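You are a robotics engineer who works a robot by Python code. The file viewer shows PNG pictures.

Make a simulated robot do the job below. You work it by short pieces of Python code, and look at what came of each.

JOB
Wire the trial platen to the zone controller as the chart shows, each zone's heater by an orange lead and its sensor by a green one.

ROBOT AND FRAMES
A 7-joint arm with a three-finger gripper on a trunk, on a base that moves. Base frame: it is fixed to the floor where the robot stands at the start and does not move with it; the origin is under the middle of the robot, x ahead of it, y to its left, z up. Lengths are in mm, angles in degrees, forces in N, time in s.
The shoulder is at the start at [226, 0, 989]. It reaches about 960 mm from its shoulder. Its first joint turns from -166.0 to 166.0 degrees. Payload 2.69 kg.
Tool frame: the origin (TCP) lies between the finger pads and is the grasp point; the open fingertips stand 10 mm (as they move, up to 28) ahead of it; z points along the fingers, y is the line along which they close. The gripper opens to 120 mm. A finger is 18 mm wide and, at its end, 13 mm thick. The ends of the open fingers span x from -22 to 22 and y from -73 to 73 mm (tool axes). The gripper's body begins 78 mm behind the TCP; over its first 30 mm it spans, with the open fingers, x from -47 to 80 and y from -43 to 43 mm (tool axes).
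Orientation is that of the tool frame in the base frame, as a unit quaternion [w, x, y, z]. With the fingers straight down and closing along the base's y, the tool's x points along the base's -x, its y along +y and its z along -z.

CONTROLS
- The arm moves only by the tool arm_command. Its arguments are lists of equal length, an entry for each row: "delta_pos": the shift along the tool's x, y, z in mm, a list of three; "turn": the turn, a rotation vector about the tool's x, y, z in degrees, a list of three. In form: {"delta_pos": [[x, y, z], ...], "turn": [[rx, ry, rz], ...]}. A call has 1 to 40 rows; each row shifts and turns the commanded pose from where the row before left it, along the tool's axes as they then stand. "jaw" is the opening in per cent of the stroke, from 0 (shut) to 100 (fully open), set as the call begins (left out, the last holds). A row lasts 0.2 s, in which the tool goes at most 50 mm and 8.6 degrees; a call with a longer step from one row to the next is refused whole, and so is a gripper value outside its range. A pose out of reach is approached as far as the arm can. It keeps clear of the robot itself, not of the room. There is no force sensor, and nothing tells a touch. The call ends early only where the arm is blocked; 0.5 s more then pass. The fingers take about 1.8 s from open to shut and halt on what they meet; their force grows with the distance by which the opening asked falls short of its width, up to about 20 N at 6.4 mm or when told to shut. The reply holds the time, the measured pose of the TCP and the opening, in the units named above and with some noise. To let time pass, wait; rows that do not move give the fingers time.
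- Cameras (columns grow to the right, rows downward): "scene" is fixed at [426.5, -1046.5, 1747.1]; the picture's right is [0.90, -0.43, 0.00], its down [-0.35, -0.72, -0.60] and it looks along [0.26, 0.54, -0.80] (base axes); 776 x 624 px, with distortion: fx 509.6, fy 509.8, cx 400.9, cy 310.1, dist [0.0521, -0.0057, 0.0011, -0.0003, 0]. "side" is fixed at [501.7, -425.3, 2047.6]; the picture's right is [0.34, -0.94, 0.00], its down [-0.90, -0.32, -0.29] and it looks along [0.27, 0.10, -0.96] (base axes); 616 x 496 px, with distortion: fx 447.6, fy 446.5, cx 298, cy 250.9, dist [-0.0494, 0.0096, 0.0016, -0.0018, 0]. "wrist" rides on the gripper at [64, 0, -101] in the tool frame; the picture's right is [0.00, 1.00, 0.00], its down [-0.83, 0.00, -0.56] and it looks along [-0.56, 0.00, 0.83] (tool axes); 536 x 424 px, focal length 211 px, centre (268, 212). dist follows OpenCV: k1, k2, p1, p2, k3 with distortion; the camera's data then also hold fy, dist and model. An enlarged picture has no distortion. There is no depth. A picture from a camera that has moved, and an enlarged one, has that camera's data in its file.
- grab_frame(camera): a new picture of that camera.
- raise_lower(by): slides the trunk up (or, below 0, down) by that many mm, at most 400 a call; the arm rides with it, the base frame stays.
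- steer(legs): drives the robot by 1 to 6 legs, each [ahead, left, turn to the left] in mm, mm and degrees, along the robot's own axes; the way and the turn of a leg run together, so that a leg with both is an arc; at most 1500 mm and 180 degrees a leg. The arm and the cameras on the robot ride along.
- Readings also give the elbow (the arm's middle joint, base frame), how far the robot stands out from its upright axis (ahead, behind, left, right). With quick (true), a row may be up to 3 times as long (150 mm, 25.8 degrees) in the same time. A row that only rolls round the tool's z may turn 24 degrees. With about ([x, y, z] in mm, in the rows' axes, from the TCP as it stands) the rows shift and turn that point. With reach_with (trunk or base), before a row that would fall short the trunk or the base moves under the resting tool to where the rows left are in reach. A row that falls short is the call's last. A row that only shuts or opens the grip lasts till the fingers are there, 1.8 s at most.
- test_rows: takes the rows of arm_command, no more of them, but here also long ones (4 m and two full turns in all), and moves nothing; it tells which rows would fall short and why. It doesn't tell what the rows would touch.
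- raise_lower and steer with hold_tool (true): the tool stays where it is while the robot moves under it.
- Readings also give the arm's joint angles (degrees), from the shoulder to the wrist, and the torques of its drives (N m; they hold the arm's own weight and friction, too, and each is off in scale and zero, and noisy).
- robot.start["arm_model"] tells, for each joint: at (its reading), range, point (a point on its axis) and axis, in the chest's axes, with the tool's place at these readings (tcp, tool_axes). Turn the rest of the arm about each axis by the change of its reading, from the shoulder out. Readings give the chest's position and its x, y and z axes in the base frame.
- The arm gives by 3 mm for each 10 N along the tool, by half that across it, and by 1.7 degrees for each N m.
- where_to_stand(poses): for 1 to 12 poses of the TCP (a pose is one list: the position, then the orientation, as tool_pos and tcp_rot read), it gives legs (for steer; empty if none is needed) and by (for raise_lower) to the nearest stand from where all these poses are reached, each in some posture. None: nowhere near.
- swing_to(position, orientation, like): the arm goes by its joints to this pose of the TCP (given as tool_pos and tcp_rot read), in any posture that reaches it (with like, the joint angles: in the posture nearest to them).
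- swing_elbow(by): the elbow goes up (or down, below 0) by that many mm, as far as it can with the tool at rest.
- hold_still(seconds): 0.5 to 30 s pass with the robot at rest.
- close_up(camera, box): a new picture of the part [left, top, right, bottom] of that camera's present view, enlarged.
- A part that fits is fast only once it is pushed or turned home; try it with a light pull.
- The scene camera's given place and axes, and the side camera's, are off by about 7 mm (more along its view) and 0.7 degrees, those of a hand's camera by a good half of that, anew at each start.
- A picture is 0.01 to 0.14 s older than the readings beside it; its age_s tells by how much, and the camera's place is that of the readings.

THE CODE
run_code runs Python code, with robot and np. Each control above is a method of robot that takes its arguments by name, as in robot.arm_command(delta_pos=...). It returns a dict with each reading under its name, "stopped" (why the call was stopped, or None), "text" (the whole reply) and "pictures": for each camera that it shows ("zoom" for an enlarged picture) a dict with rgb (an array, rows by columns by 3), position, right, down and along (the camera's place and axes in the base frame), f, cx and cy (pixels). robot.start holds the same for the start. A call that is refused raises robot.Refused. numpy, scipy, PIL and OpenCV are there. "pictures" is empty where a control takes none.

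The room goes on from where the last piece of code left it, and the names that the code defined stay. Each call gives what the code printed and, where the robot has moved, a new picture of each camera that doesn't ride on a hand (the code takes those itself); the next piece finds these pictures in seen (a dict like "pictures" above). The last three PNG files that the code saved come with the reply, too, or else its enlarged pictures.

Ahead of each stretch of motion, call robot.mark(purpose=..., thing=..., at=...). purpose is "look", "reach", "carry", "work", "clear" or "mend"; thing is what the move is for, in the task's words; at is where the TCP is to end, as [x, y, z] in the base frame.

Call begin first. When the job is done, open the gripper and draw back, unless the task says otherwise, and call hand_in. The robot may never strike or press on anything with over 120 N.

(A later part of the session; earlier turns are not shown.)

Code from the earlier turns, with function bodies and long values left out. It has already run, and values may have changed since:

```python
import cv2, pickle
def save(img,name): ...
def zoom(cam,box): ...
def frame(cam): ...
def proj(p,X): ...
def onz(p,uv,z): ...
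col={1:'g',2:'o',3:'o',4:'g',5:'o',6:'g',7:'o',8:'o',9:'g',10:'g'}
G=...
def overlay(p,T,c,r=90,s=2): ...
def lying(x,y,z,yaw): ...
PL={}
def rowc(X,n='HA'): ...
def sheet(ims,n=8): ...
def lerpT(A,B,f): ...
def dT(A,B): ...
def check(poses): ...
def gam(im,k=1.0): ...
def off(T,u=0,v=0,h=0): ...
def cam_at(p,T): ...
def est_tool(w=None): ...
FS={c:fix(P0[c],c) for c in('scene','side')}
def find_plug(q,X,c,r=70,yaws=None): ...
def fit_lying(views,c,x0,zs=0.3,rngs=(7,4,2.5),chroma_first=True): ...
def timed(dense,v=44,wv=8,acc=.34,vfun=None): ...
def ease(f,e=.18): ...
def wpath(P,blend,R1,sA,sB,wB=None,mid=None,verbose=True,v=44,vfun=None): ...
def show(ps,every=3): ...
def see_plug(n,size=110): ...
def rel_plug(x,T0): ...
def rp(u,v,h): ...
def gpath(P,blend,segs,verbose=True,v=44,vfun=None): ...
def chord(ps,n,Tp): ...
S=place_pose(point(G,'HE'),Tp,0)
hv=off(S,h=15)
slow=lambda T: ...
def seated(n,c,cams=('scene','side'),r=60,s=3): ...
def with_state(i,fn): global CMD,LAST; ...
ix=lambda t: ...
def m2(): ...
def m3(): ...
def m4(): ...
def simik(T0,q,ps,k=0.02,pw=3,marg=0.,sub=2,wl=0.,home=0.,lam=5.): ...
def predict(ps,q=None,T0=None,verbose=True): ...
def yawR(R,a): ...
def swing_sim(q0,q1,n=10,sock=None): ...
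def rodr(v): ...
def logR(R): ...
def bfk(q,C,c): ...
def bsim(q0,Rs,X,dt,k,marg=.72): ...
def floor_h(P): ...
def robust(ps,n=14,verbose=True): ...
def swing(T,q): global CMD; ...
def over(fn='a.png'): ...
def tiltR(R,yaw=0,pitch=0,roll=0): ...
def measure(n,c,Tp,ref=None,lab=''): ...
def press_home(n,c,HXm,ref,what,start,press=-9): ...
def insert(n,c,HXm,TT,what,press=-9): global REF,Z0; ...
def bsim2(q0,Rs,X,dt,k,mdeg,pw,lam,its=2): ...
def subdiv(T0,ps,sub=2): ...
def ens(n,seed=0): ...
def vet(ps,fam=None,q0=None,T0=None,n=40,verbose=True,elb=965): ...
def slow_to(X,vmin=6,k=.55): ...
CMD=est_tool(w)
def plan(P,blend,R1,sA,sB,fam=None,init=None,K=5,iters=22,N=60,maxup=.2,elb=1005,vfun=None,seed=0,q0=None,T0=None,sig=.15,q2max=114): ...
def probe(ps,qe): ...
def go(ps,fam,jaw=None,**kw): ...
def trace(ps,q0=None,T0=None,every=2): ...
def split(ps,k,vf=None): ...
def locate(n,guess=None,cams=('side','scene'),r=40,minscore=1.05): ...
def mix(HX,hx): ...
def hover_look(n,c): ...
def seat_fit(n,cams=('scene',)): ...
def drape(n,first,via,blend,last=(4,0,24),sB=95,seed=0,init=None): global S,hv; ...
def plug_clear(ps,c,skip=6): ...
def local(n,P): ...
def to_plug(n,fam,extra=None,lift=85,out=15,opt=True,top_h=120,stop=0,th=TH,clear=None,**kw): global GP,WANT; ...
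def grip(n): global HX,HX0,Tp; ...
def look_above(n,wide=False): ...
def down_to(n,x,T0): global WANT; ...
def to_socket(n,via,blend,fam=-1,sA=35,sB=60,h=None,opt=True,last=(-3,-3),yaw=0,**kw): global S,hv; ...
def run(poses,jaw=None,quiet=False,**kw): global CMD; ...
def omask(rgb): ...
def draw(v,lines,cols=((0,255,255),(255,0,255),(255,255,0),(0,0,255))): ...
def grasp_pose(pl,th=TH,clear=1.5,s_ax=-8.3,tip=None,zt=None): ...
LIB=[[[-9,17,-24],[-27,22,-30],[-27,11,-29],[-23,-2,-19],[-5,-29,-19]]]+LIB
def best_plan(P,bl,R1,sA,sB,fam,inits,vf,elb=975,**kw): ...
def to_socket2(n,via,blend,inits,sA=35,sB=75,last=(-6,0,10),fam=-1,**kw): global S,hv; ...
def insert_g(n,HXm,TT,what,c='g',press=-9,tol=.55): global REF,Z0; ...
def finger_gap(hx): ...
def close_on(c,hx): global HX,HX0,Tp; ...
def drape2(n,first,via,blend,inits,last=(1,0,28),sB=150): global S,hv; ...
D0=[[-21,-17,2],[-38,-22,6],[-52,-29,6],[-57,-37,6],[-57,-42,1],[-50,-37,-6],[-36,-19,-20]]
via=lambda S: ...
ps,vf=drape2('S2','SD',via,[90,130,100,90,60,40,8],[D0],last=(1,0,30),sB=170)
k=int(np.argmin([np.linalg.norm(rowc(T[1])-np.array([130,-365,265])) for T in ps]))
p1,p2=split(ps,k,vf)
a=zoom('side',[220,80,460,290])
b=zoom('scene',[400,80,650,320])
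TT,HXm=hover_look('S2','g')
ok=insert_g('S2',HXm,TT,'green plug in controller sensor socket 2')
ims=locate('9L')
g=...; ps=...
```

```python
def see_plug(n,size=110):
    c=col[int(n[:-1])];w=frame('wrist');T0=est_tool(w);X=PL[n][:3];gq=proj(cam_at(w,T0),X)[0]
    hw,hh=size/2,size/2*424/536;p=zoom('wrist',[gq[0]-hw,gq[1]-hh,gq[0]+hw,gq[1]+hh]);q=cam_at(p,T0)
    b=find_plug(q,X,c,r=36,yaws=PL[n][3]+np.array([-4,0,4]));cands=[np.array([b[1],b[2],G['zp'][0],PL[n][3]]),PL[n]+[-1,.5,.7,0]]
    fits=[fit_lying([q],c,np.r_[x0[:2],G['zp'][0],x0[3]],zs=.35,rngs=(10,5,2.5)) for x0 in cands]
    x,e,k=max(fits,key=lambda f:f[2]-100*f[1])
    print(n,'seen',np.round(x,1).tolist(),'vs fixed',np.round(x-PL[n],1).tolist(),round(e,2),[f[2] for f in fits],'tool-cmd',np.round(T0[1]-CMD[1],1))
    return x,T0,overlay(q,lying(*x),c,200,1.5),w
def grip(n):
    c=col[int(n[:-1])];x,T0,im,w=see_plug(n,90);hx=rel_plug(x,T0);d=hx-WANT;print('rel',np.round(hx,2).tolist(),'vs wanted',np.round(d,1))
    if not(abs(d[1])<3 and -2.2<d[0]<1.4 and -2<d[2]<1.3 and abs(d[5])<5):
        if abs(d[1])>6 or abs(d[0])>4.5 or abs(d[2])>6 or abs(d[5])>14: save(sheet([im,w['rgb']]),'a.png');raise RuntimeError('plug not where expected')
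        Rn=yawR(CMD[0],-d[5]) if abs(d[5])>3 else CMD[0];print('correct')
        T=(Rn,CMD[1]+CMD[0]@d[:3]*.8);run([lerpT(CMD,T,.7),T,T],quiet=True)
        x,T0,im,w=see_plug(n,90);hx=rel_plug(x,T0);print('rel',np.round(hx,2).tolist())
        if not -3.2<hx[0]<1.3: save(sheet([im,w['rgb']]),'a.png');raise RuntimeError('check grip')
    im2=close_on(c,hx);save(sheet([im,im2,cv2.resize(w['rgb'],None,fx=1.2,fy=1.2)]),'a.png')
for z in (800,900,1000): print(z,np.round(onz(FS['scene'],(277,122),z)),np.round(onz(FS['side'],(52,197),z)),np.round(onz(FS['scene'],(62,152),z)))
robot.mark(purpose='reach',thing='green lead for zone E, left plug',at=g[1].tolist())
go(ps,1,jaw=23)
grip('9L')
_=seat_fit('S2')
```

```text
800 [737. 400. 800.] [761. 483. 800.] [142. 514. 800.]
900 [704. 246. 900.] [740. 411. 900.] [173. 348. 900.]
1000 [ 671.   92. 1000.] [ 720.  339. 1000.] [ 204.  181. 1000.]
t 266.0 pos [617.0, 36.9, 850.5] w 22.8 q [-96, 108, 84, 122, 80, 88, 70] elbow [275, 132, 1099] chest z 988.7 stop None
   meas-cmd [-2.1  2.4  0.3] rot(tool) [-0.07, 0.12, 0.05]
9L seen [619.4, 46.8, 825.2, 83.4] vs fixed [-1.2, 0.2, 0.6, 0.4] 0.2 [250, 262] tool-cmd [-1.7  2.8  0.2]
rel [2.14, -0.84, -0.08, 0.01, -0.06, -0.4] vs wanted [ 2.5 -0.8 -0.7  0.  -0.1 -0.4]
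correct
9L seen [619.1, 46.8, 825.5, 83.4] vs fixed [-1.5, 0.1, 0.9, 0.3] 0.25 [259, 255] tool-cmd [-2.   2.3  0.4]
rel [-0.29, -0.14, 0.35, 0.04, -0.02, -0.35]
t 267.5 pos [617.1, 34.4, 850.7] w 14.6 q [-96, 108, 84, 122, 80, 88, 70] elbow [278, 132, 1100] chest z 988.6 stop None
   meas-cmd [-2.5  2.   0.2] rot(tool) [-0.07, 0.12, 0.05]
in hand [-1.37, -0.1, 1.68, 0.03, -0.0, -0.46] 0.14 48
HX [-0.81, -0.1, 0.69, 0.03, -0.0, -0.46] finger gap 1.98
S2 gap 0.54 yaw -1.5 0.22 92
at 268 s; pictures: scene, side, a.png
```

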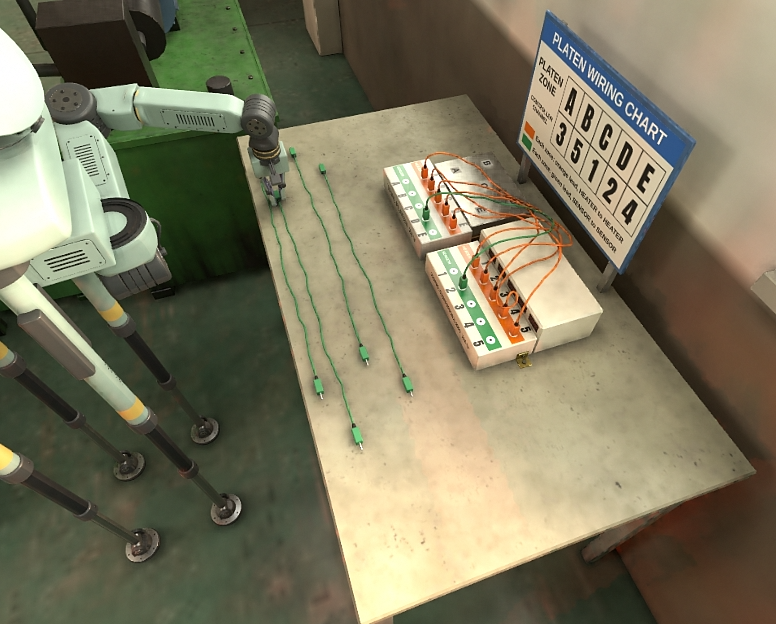

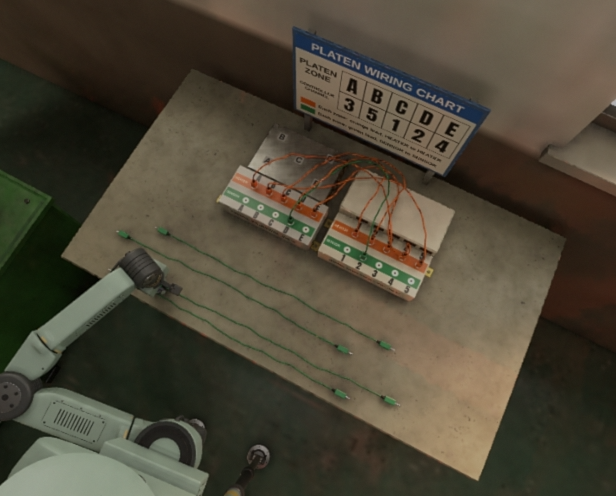

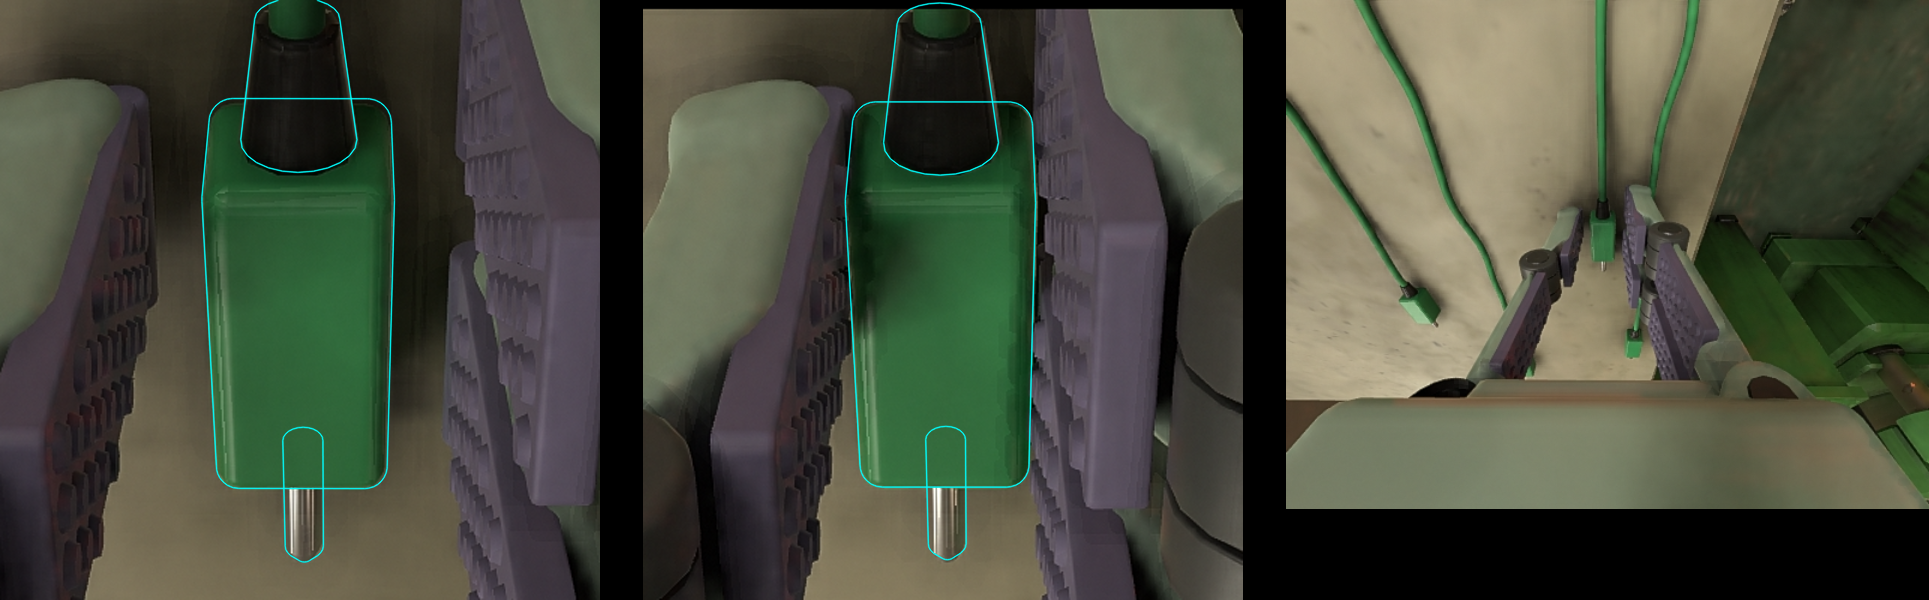

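```python
ini=[[[-13,15,-25],[-25,12,-37],[-26,1,-35],[-15,-9,-19],[9,-37,-18]],LIB[0],LIB[2],LIB[3]]
ps,ok=to_socket2('SE',lambda S:[CMD[1]+[0,0,150],rp(-230,-70,235),off(S,-75,-3,70)[1]],[80,90,45],ini,sA=35,iters=32)
print(ok,len(ps));trace(ps,every=3)
```

```text
plan cost 33.7 -> 30.5 offsets [[-26, 4, -28], [-31, -2, -36], [-21, -16, -39], [-5, -24, -27], [1, -35, -18]]
32 rows; elbow min 995, end 995..1085; fam -1.00; err 1.4/1.5; step 16/16; margin 1 j4; hand clr 36 wrist 124; end [-56, 101, 100, 130, -4, -64, 78] OK
plan cost 35.5 -> 31.0 offsets [[-30, 9, -33], [-48, 2, -34], [-39, -9, -36], [-24, -14, -30], [-7, -24, -23]]
32 rows; elbow min 997, end 997..1084; fam -1.00; err 1.0/1.2; step 16/16; margin 2 j4; hand clr 36 wrist 124; end [-56, 100, 100, 130, -4, -64, 79] OK
plan cost 50.0 -> 30.7 offsets [[-30, 6, -28], [-35, -5, -31], [-26, -14, -32], [-8, -21, -27], [-1, -33, -18]]
32 rows; elbow min 996, end 996..1085; fam -1.00; err 1.4/1.6; step 15/16; margin 1 j4; hand clr 36 wrist 124; end [-56, 101, 100, 130, -4, -64, 78] OK
plan cost 38.3 -> 31.0 offsets [[-31, 7, -37], [-45, -1, -42], [-42, -6, -42], [-23, -11, -39], [-11, -21, -25]]
32 rows; elbow min 998, end 998..1085; fam -1.00; err 1.0/1.2; step 15/16; margin 2 j4; hand clr 36 wrist 124; end [-56, 100, 100, 130, -4, -64, 78] OK
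chose 0
plug clearance 20 at [ -89. -194.   64.] | hand 35 [ 22.  33. -20.] [-369.   99.  -24.]
True 34
0 [-369.   99.  -13.] [-96, 108, 82, 121, 78, 90, 70] 1102
3 [-367.   96.   73.] [-97, 105, 70, 110, 64, 99, 83] 1095
6 [-356.   83.  115.] [-93, 101, 69, 95, 47, 105, 93] 1072
9 [-324.   44.  159.] [-90, 98, 69, 90, 30, 99, 88] 1053
12 [-272.  -19.  200.] [-92, 92, 65, 103, 28, 72, 81] 1019
15 [-231.  -72.  209.] [-98, 95, 68, 123, 37, 34, 67] 1030
18 [-200. -116.  185.] [-96, 93, 84, 136, 47, -7, 67] 1012
21 [-178. -152.  148.] [-84, 107, 94, 144, 21, -44, 71] 1096
24 [-144. -189.  102.] [-65, 111, 93, 142, -11, -66, 74] 1119
27 [ -87. -193.   63.] [-57, 104, 99, 132, -6, -65, 77] 1069
30 [ -75. -193.   50.] [-56, 101, 100, 130, -4, -64, 78] 1052
33 [ -74. -193.   49.] [-56, 100, 100, 130, -4, -64, 78] 1047
at 268 s; pictures: scene, side
```

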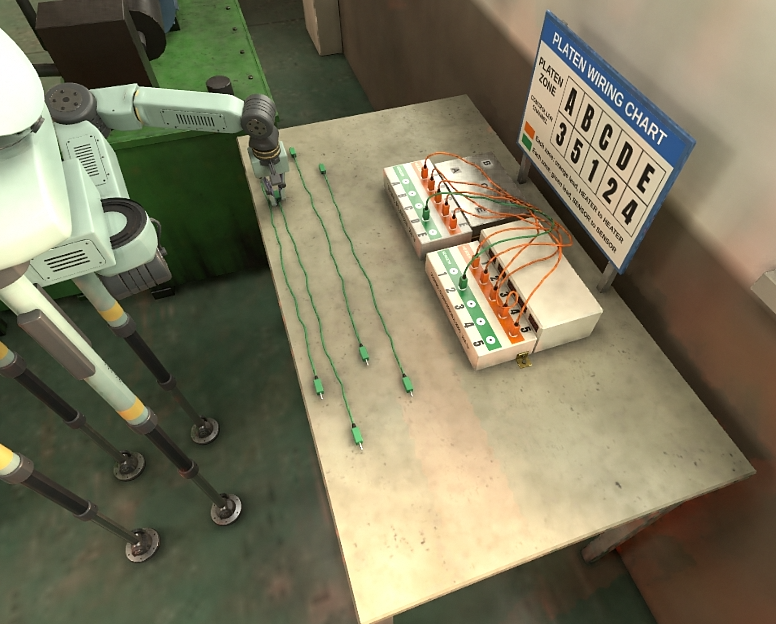

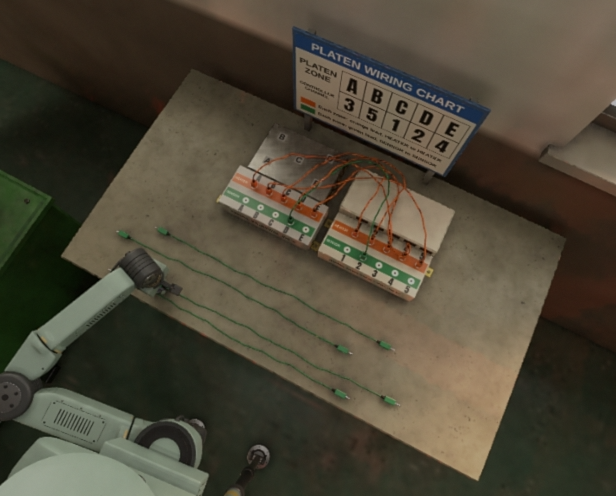

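```python
ini=[[[-26,4,-28],[-31,-2,-36],[-21,-16,-39],[-5,-24,-27],[1,-35,-18]],LIB[0],LIB[3]]
ps,ok=to_socket2('SE',lambda S:[CMD[1]+[10,0,150],rp(-170,-50,235),off(S,-45,-3,80)[1]],[80,90,45],ini,sA=35,sB=70,last=(-4,0,12),iters=32)
print(ok,len(ps));trace(ps,every=3)
```

```text
plan cost 22.4 -> 22.2 offsets [[-28, 2, -33], [-38, -3, -36], [-31, -12, -38], [-15, -19, -31], [-5, -33, -12]]
32 rows; elbow min 994, end 994..1083; fam -1.00; err 1.4/1.6; step 17/17; margin 7 j2; hand clr 36 wrist 124; end [-56, 100, 100, 130, -4, -64, 79] OK
plan cost 38.5 -> 22.3 offsets [[-29, 6, -26], [-44, 0, -32], [-35, -9, -33], [-22, -17, -27], [-7, -32, -10]]
32 rows; elbow min 994, end 994..1083; fam -1.00; err 1.5/1.7; step 17/17; margin 7 j2; hand clr 36 wrist 124; end [-56, 100, 100, 130, -4, -64, 79] OK
plan cost 31.1 -> 22.1 offsets [[-32, 4, -28], [-42, -3, -35], [-31, -13, -32], [-13, -22, -28], [-5, -33, -12]]
32 rows; elbow min 994, end 994..1084; fam -1.00; err 1.3/1.5; step 17/17; margin 7 j2; hand clr 36 wrist 124; end [-56, 100, 100, 130, -4, -64, 79] OK
chose 2
plug clearance 24 at [ -85. -194.   69.] | hand 35 [ 22.  33. -20.] [-369.   99.  -24.]
True 34
0 [-368.   99.  -13.] [-96, 108, 82, 121, 78, 90, 70] 1103
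3 [-361.   98.   71.] [-95, 105, 71, 108, 64, 99, 83] 1094
6 [-347.   89.  110.] [-91, 101, 70, 93, 47, 105, 93] 1070
9 [-319.   68.  145.] [-86, 98, 72, 82, 30, 105, 93] 1047
12 [-265.   25.  179.] [-88, 93, 71, 89, 21, 84, 83] 1019
15 [-197.  -34.  212.] [-91, 95, 70, 107, 27, 47, 74] 1029
18 [-164.  -79.  203.] [-92, 93, 79, 125, 35, 6, 70] 1013
21 [-144. -125.  171.] [-82, 103, 91, 137, 22, -39, 72] 1070
24 [-123. -179.  122.] [-66, 113, 91, 138, -13, -62, 75] 1127
27 [ -83. -193.   66.] [-57, 104, 98, 131, -7, -65, 77] 1069
30 [ -75. -193.   51.] [-56, 101, 100, 130, -4, -64, 78] 1051
33 [ -74. -193.   49.] [-56, 100, 100, 130, -4, -64, 79] 1046
at 268 s; pictures: scene, side
```

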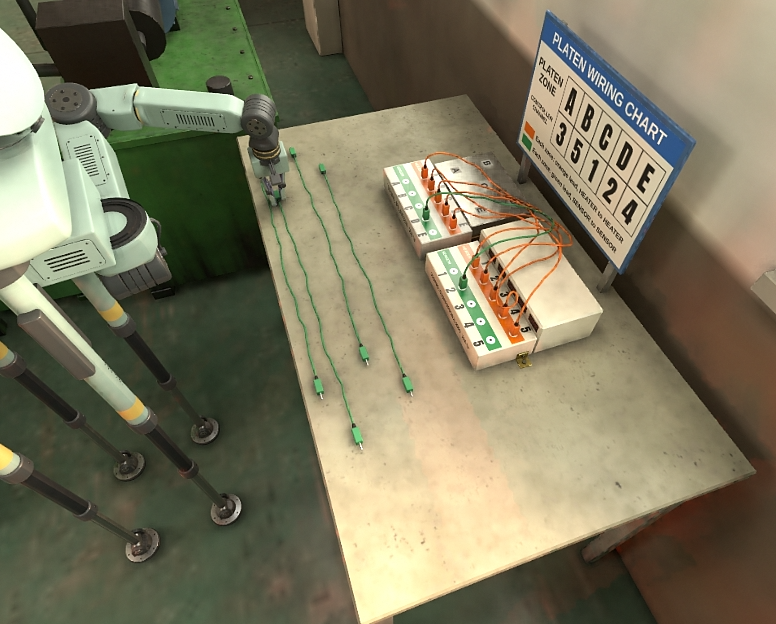

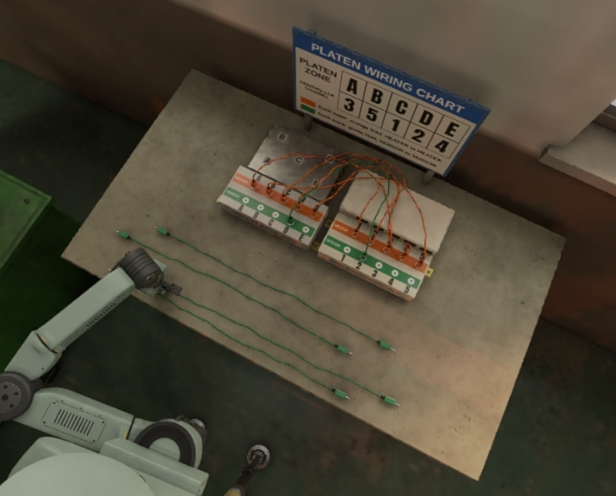

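```python
LIB=[[[-32,4,-28],[-42,-3,-35],[-31,-13,-32],[-13,-22,-28],[-5,-33,-12]]]+LIB
robot.mark(purpose='carry',thing='green lead to platen zone E sensor socket',at=S[1].tolist())
r=go(ps,-1)
TT,HXm=hover_look('SE','g')
```

```text
t 274.4 pos [871.8, -296.4, 922.4] w 13.8 q [-56, 99, 99, 130, -4, -64, 80] elbow [504, 61, 1035] chest z 987.0 stop None
   meas-cmd [-0.4  0.4 -4.2] rot(tool) [-0.07, -0.25, 0.12]
sockets [('SE', 67), ('SC', 89), ('SB', 82), ('SA', 81)] max res 0.5 shift [-1.96, 0.62, -0.81, -0.0, 0.03, -0.03]
in hand [-1.69, -0.1, 2.44, 0.02, 0.04, -0.3] 0.15 48
HXm [-0.73, -0.1, 0.74, 0.03, -0.0, -0.38] tip [-0.76, 0.66, 2.93] tool-cmd [-2.   1.3 -4.2]
at 274 s; pictures: scene, side, a.png
```

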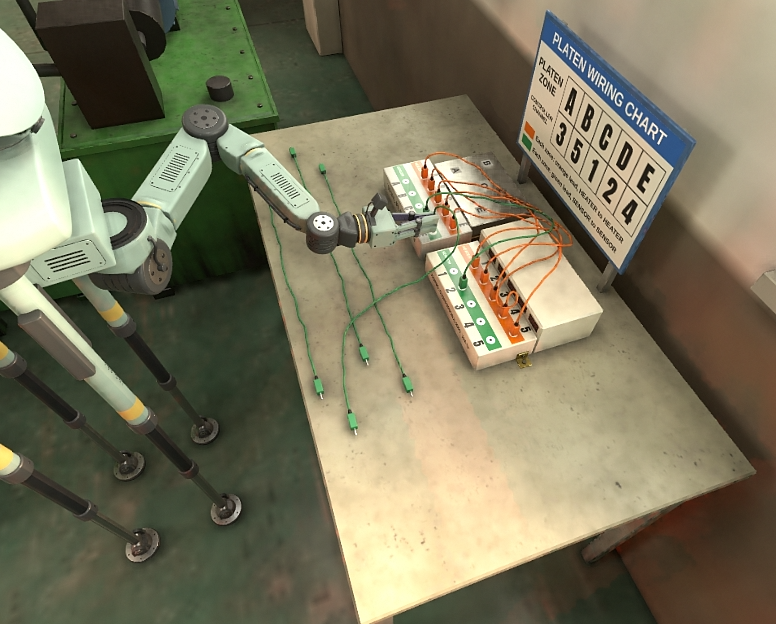

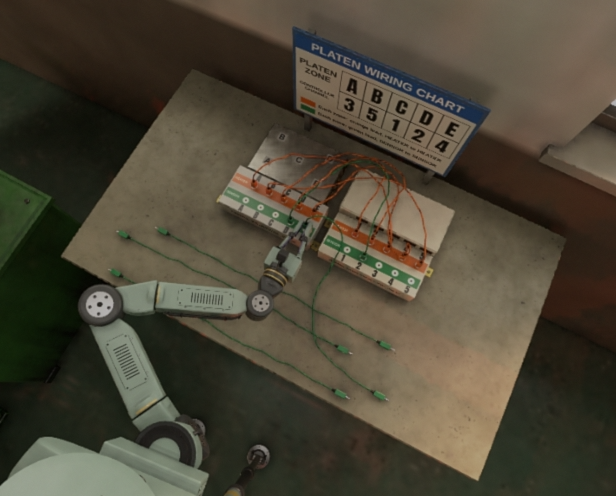

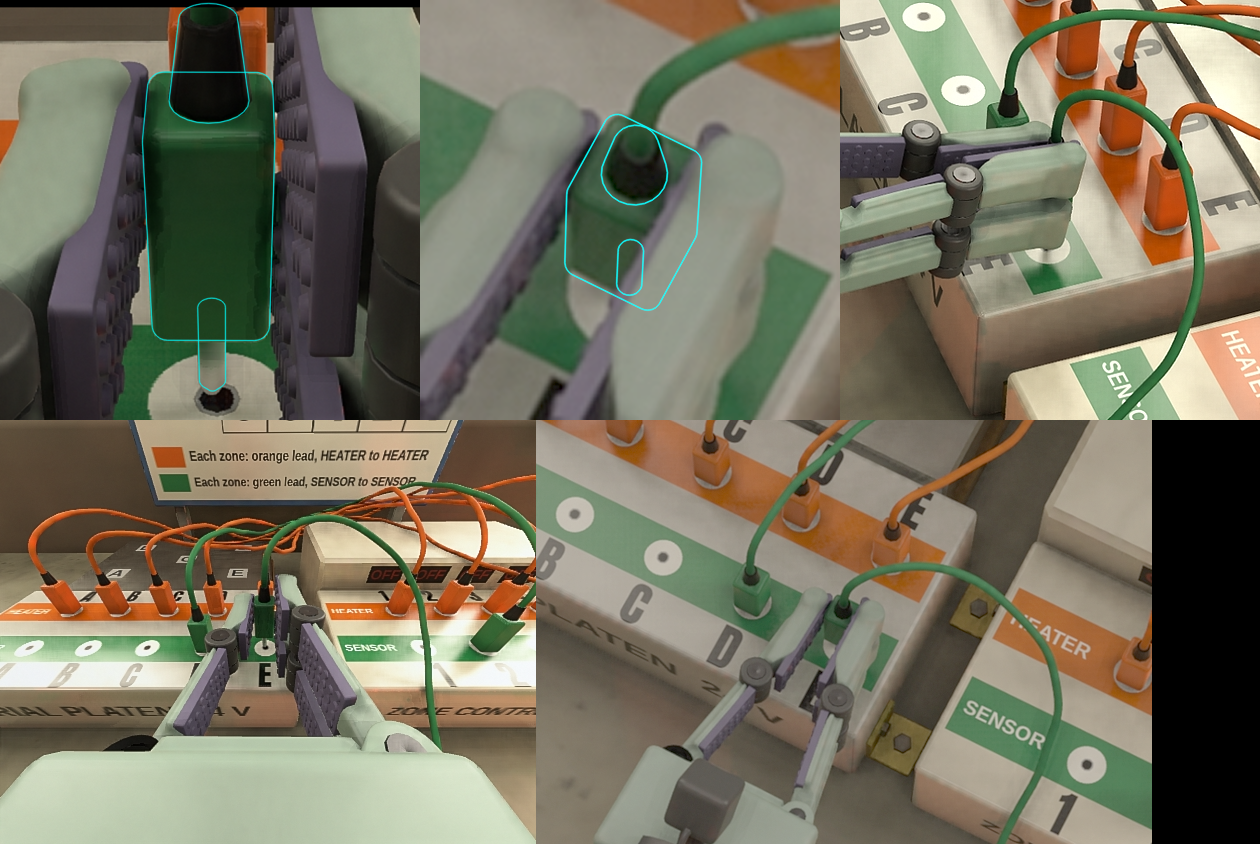

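```python
ok=insert_g('SE',HXm,TT,'green plug in sensor socket E')
ims=locate('9R',onz(FS['side'],(381,396),G['zp'][0]));save(sheet(ims),'a.png')
if ok:
    g,ps,ok2=to_plug('9R',-1,opt=True,iters=24,out=0);print(ok2,check(ps));trace(ps,every=3)
```

```text
entered tip [-0.3, 0.0, -4.16] face [-0.32, -0.06, 9.84] n 5 F [ 1.3 -0.3  3.2]
in hand [-1.51, -0.1, 2.11, 0.01, 0.03, 0.0] 0.33 48
pressed tip [-0.32, 0.11, -13.41] face [-0.49, 0.04, 0.58] n 4 F [ 0.4  2.  12.7]
pulled tip [-0.33, 0.15, -13.33] face [-0.23, 0.11, 0.67] n 4 F [ 1.6  0.3 -4.7]
HOLDS
9R scores [1.44, 1.39] [541.7, -629.7, 824.4, 259.7] row [-356.1 -568. ] moved [ 3.4 30.2] 0.24 152
26 rows; elbow min 1022, end 1030..1047; fam -1.00; err 1.0/2.6; step 14/14; margin 0 j6; hand clr 31 wrist 111; end [-2, 97, 81, 109, -99, -88, -9] OK
plan cost 28.4 -> 15.6 offsets [[-18, 25, 7], [-15, 20, 3], [-15, 17, -1], [-11, 10, -1], [-6, 5, -3]]
26 rows; elbow min 1022, end 1039..1064; fam -1.00; err 0.8/0.9; step 13/13; margin 6 j4; hand clr 31 wrist 111; end [-2, 99, 82, 109, -100, -87, -8] OK
True every row is in reach
0 [ -73. -194.   34.] [-55, 97, 101, 129, -2, -65, 80] 1025
3 [-139. -202.   76.] [-60, 102, 91, 141, -16, -72, 80] 1060
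6 [-152. -221.  116.] [-55, 104, 73, 135, -51, -81, 79] 1084
9 [-171. -251.  135.] [-47, 104, 64, 124, -74, -92, 73] 1090
12 [-230. -344.  125.] [-32, 107, 64, 118, -90, -100, 51] 1111
15 [-292. -440.  108.] [-18, 109, 67, 111, -103, -100, 23] 1120
18 [-348. -531.   73.] [-5, 107, 73, 105, -110, -94, -2] 1103
21 [-355. -552.   -4.] [-3, 101, 80, 109, -103, -88, -8] 1062
24 [-356. -555.  -23.] [-3, 99, 82, 109, -101, -87, -8] 1051
27 [-356. -556.  -28.] [-2, 99, 82, 109, -100, -87, -8] 1047
at 278 s; pictures: scene, side, a.png
```

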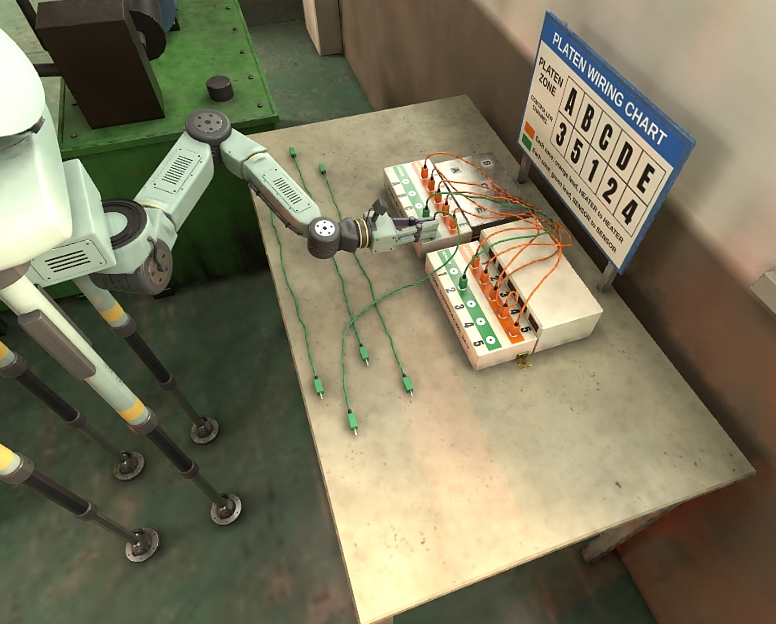

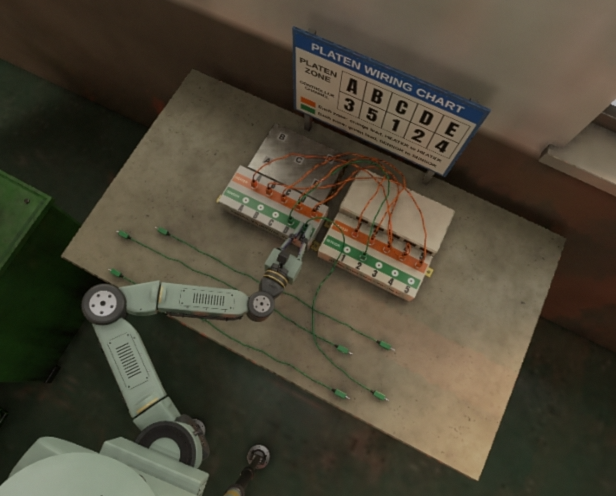

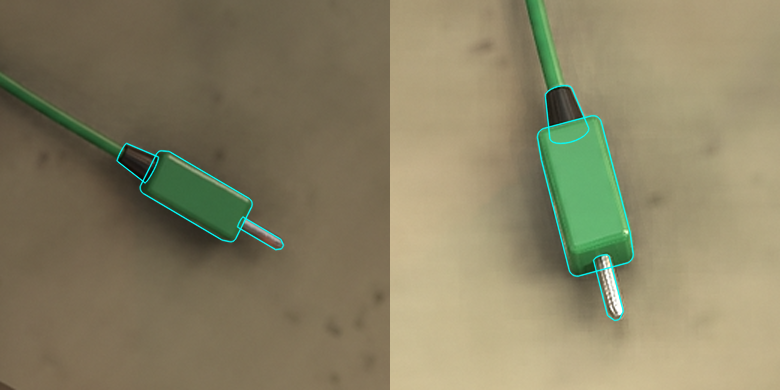

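```python
robot.mark(purpose='reach',thing='free plug of the zone E green lead',at=g[1].tolist())
go(ps,-1,jaw=24)
grip('9R')
_=seat_fit('SE')
via=lambda S:[CMD[1]+[15,20,190],rp(-110,-490,490),rp(130,-350,525),rp(165,-450,315),off(S,135,0,185)[1],off(S,6,0,120)[1]]
ps,vf=drape2('S4','SE',via,[90,130,100,90,60,40,8],[D0],last=(1,0,30),sB=180);trace(ps,every=3)
```

```text
t 284.2 pos [542.3, -614.3, 850.9] w 23.7 q [-3, 101, 83, 110, -102, -85, -8] elbow [632, -232, 1062] chest z 989.0 stop None
   meas-cmd [-1.6  3.4  0.9] rot(tool) [0.05, 0.42, -0.02]
9R seen [540.6, -629.6, 825.6, 260.2] vs fixed [-1.2, 0.1, 1.2, 0.6] 0.35 [245, 243] tool-cmd [-2.   2.1  0.6]
rel [-2.35, 1.15, 0.27, -0.09, -0.22, -0.58] vs wanted [-2.   1.2 -0.4 -0.1 -0.2 -0.6]
t 285.0 pos [543.3, -615.6, 849.9] w 14.2 q [-3, 101, 83, 110, -101, -85, -8] elbow [630, -232, 1063] chest z 988.9 stop None
   meas-cmd [-0.6  2.1 -0.1] rot(tool) [-0.28, 0.29, 0.17]
in hand [-3.65, -0.1, 1.17, 0.0, -0.21, -0.05] 0.08 47
HX [-3.21, -0.1, 0.39, 0.0, -0.21, -0.05] finger gap 4.37
SE gap 0.17 yaw -0.9 0.27 87
plan cost 25.2 -> 23.0 offsets [[-23, -14, 1], [-39, -19, 2], [-55, -25, -1], [-61, -33, -5], [-60, -36, -9], [-51, -34, -13], [-36, -16, -25]]
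41 rows; elbow min 973, end 973..1099; fam -1.00; err 0.5/0.7; step 9/10; margin 2 j2; hand clr 36 wrist 125; end [-11, 99, 101, 112, -13, -91, 77] OK
chose 0
True chord 535
plug clearance 26 at [ -72. -466.   73.] | hand 35 [ 22.  33. -20.] [-355. -555.  -24.]
0 [-355. -554.  -13.] [-3, 101, 82, 109, -102, -86, -8] 1065
3 [-346. -541.  102.] [-5, 109, 70, 106, -108, -94, -4] 1115
6 [-304. -527.  216.] [-10, 114, 58, 106, -97, -95, 4] 1152
9 [-230. -513.  321.] [-12, 115, 52, 99, -82, -92, 16] 1163
12 [-153. -496.  424.] [-12, 115, 50, 92, -63, -83, 27] 1161
15 [ -53. -455.  492.] [-11, 114, 53, 81, -44, -70, 40] 1155
18 [  59. -392.  514.] [-9, 111, 59, 65, -29, -52, 52] 1138
21 [ 144. -390.  442.] [-5, 105, 67, 54, -15, -34, 60] 1097
24 [ 153. -434.  345.] [-8, 106, 81, 58, -26, -24, 76] 1091
27 [ 123. -456.  276.] [-8, 110, 90, 69, -29, -44, 85] 1110
30 [  35. -465.  206.] [-9, 112, 94, 89, -29, -71, 89] 1120
33 [ -66. -466.  131.] [-12, 107, 94, 110, -22, -88, 81] 1091
36 [ -72. -466.   70.] [-11, 101, 99, 112, -15, -90, 77] 1054
39 [ -73. -466.   53.] [-11, 100, 101, 112, -13, -90, 77] 1043
at 285 s; pictures: scene, side, a.png
```

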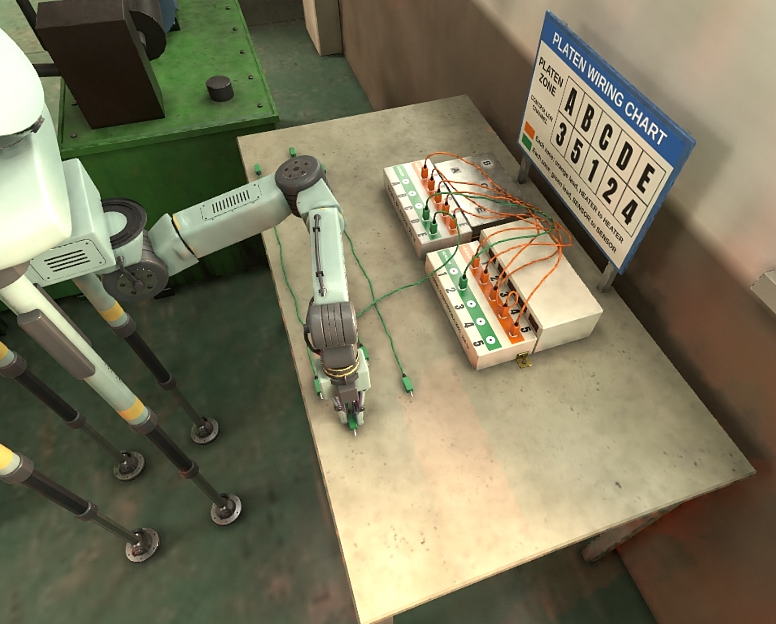

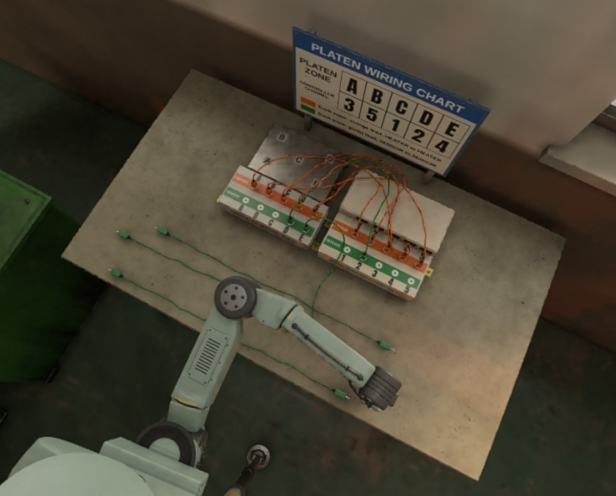

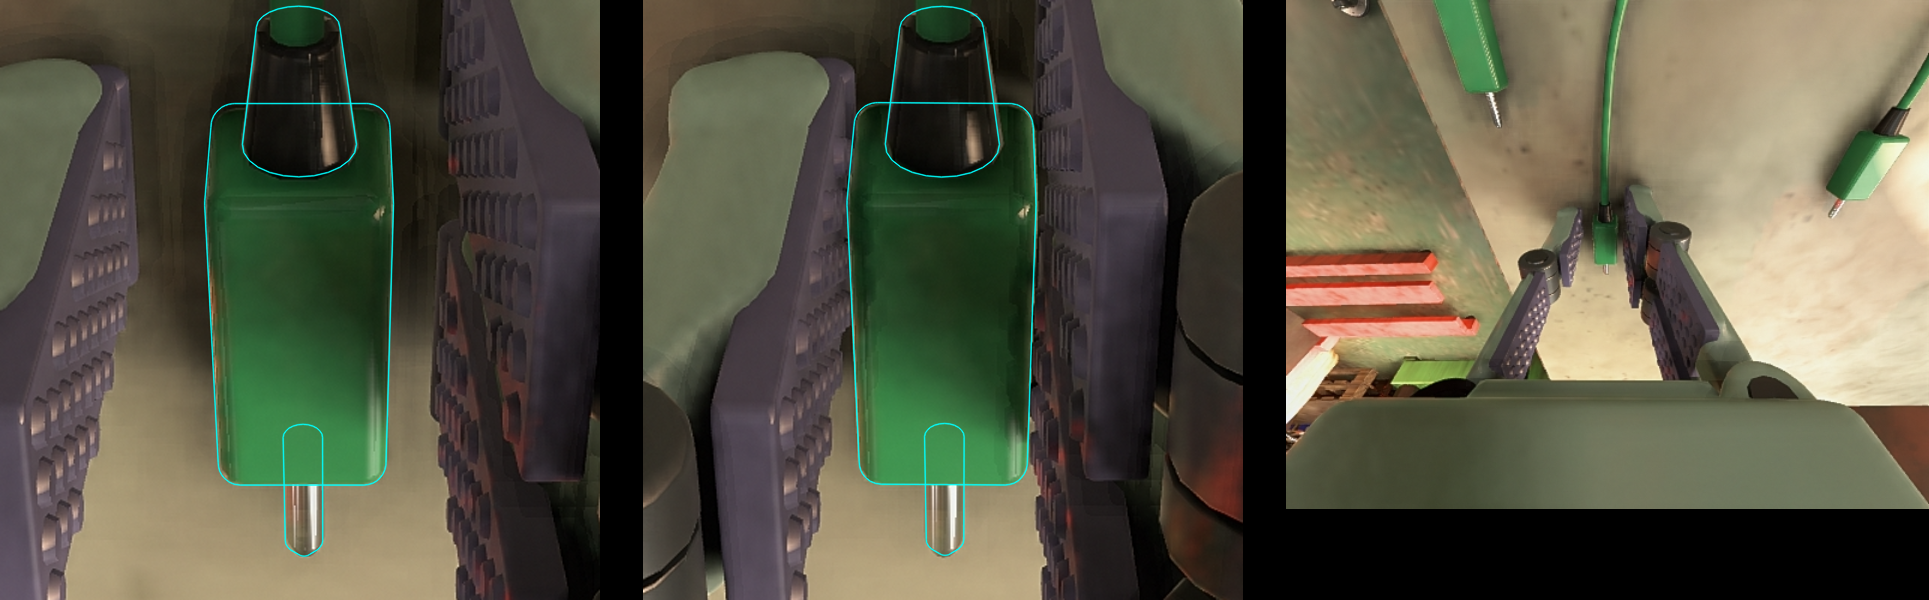

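```python
k=27;p1,p2=split(ps,k,vf)
robot.mark(purpose='carry',thing='green lead of zone E to controller sensor socket 4',at=S[1].tolist())
go(p1,-1,elb=955)
a=zoom('side',[240,90,480,300]);b=zoom('scene',[410,110,660,350])
save(sheet([gam(a['rgb']),b['rgb']]),'a.png')
```

```text
t 291.3 pos [1032.3, -584.5, 1152.3] w 14.2 q [-8, 110, 91, 69, -29, -43, 84] elbow [617, -204, 1113] chest z 989.3 stop None
   meas-cmd [ 0.8 -0.4 -1.9] rot(tool) [0.1, -0.06, 0.26]
at 291 s; pictures: scene, side, a.png
```

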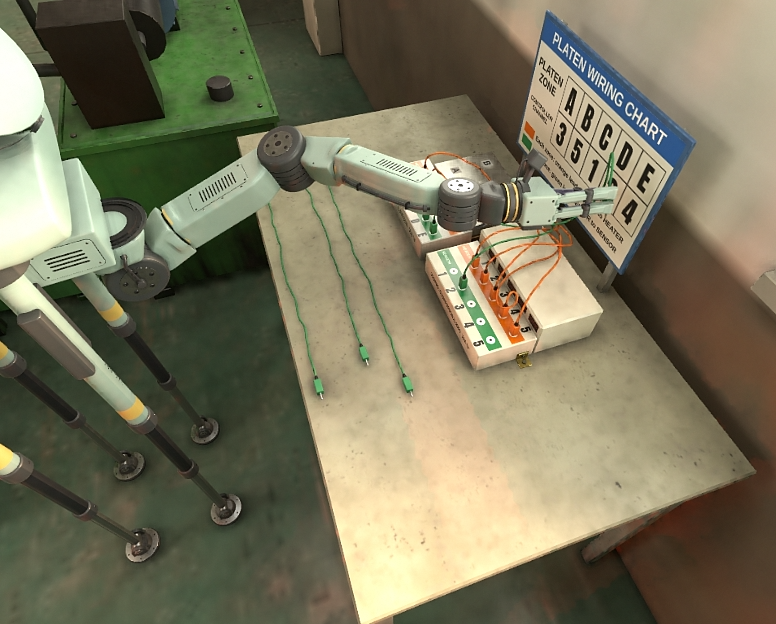

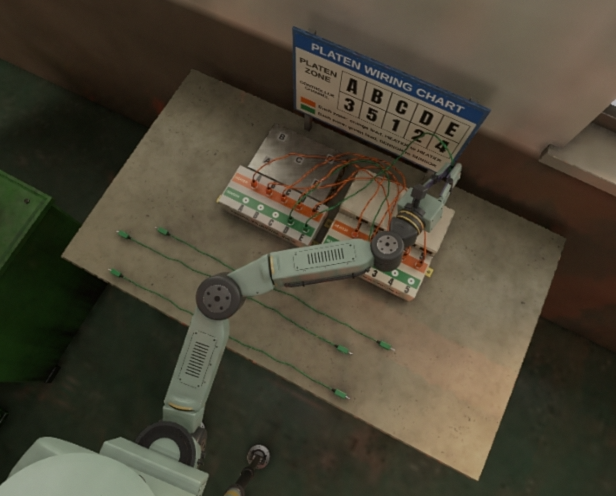

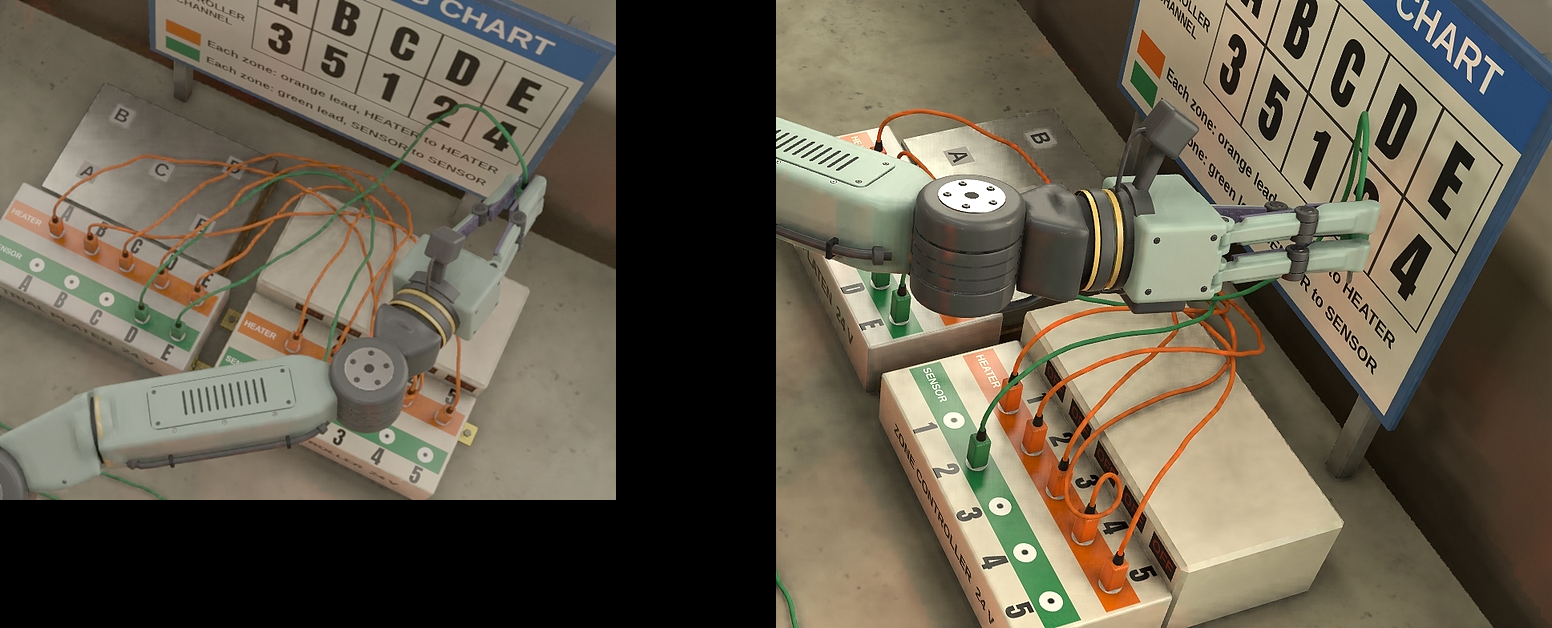

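```python
go(p2+[hv],-1,elb=955)
TT,HXm=hover_look('S4','g')
```

```text
t 294.5 pos [834.1, -566.9, 925.6] w 14.2 q [-10, 101, 102, 112, -14, -90, 75] elbow [632, -186, 1047] chest z 987.5 stop None
   meas-cmd [-1.8  0.1 -3.5] rot(tool) [0.04, -0.01, -0.1]
sockets [('S4', 70), ('S3', 43), ('S1', 87)] max res 0.3 shift [-0.22, -0.03, -1.73, 0.01, 0.01, -0.04]
in hand [-4.19, -0.1, 1.85, 0.03, -0.17, -0.3] 0.19 48
HXm [-3.33, -0.1, 0.32, 0.0, -0.21, -0.18] tip [0.44, -0.15, 2.27] tool-cmd [-1.2  0.8 -5.1]
at 295 s; pictures: scene, side, a.png
```

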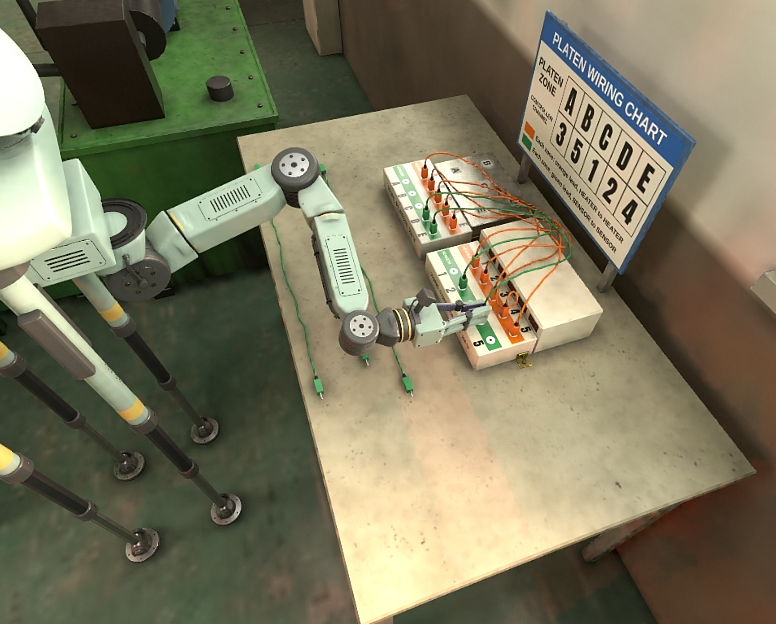

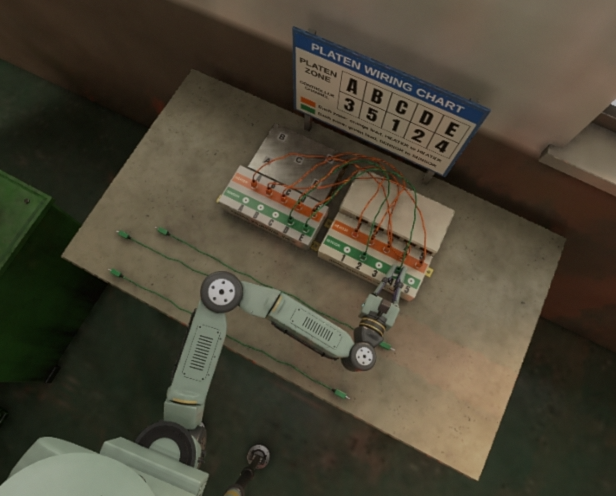

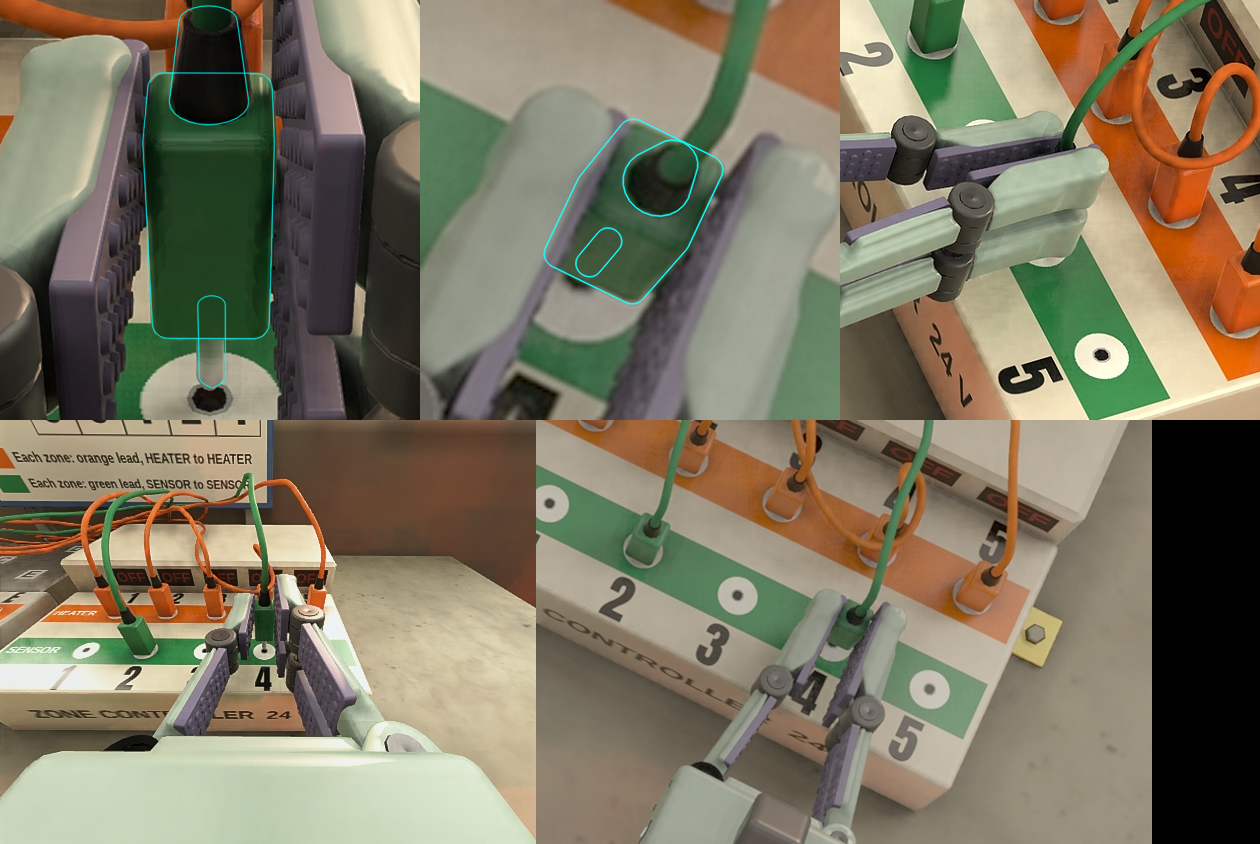

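```python
ok=insert_g('S4',HXm,TT,'green plug in controller sensor socket 4')
ims=locate('4L');save(sheet(ims),'a.png')
def to_plugL(n,bias=(.5,-1.8),**kw):
    p0=PL[n].copy();PL[n]=p0+[bias[0],bias[1],0,0]
    try: return to_plug(n,1,**kw)
    finally: PL[n]=p0
if ok:
    g,ps,ok2=to_plugL('4L',iters=30);print(ok2,check(ps));trace(ps,every=3)
```

```text
entered tip [-0.13, -0.14, -3.75] face [-0.17, -0.09, 10.25] n 3 F [ 3.2 -1.4  2.3]
in hand [-4.05, -0.1, 1.61, 0.01, -0.18, -0.09] 0.25 48
pressed tip [0.09, -0.11, -13.9] face [-0.09, 0.01, 0.1] n 2 F [ 1.7 -0.1 11.8]
pulled tip [0.07, -0.06, -13.77] face [0.14, -0.03, 0.23] n 2 F [ 2.6 -1.4 -5.3]
HOLDS
4L scores [1.44, 1.2] [768.5, 98.0, 824.6, 81.7] row [-230.6  183.8] moved [-0.  0.] 0.26 96
31 rows; elbow min 1033, end 1066..1129; fam 1.00; err 1.1/2.5; step 14/15; margin 0 j2; hand clr 31 wrist 113; end [-74, 109, 95, 89, 79, 86, 84] OK
plan cost 32.8 -> 18.1 offsets [[-13, -30, -31], [-13, -22, -38], [-19, -12, -33], [-22, -2, -28], [-22, 1, -17]]
32 rows; elbow min 1002, end 1066..1094; fam 1.00; err 1.4/1.8; step 15/17; margin 9 j2; hand clr 31 wrist 113; end [-75, 105, 91, 89, 83, 90, 83] OK
True every row is in reach
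0 [ -74. -466.   37.] [-10, 100, 103, 112, -12, -90, 74] 1043
3 [-140. -454.   83.] [-15, 104, 98, 125, -15, -97, 75] 1071
6 [-157. -408.  136.] [-37, 107, 97, 137, 6, -72, 75] 1090
9 [-166. -349.  140.] [-59, 100, 98, 135, 40, -35, 66] 1051
12 [-176. -268.  132.] [-74, 95, 84, 129, 52, 9, 57] 1028
15 [-191. -151.  121.] [-80, 96, 75, 114, 43, 49, 66] 1037
18 [-206.  -33.  109.] [-77, 103, 76, 93, 42, 80, 79] 1077
21 [-219.   67.  100.] [-76, 110, 80, 85, 53, 91, 86] 1120
24 [-229.  144.   72.] [-74, 114, 87, 85, 71, 94, 86] 1139
27 [-230.  167.   -4.] [-75, 108, 91, 89, 80, 91, 84] 1098
30 [-230.  169.  -23.] [-75, 105, 91, 89, 83, 90, 83] 1083
33 [-230.  170.  -28.] [-75, 104, 90, 89, 84, 91, 83] 1077
at 298 s; pictures: scene, side, a.png
```

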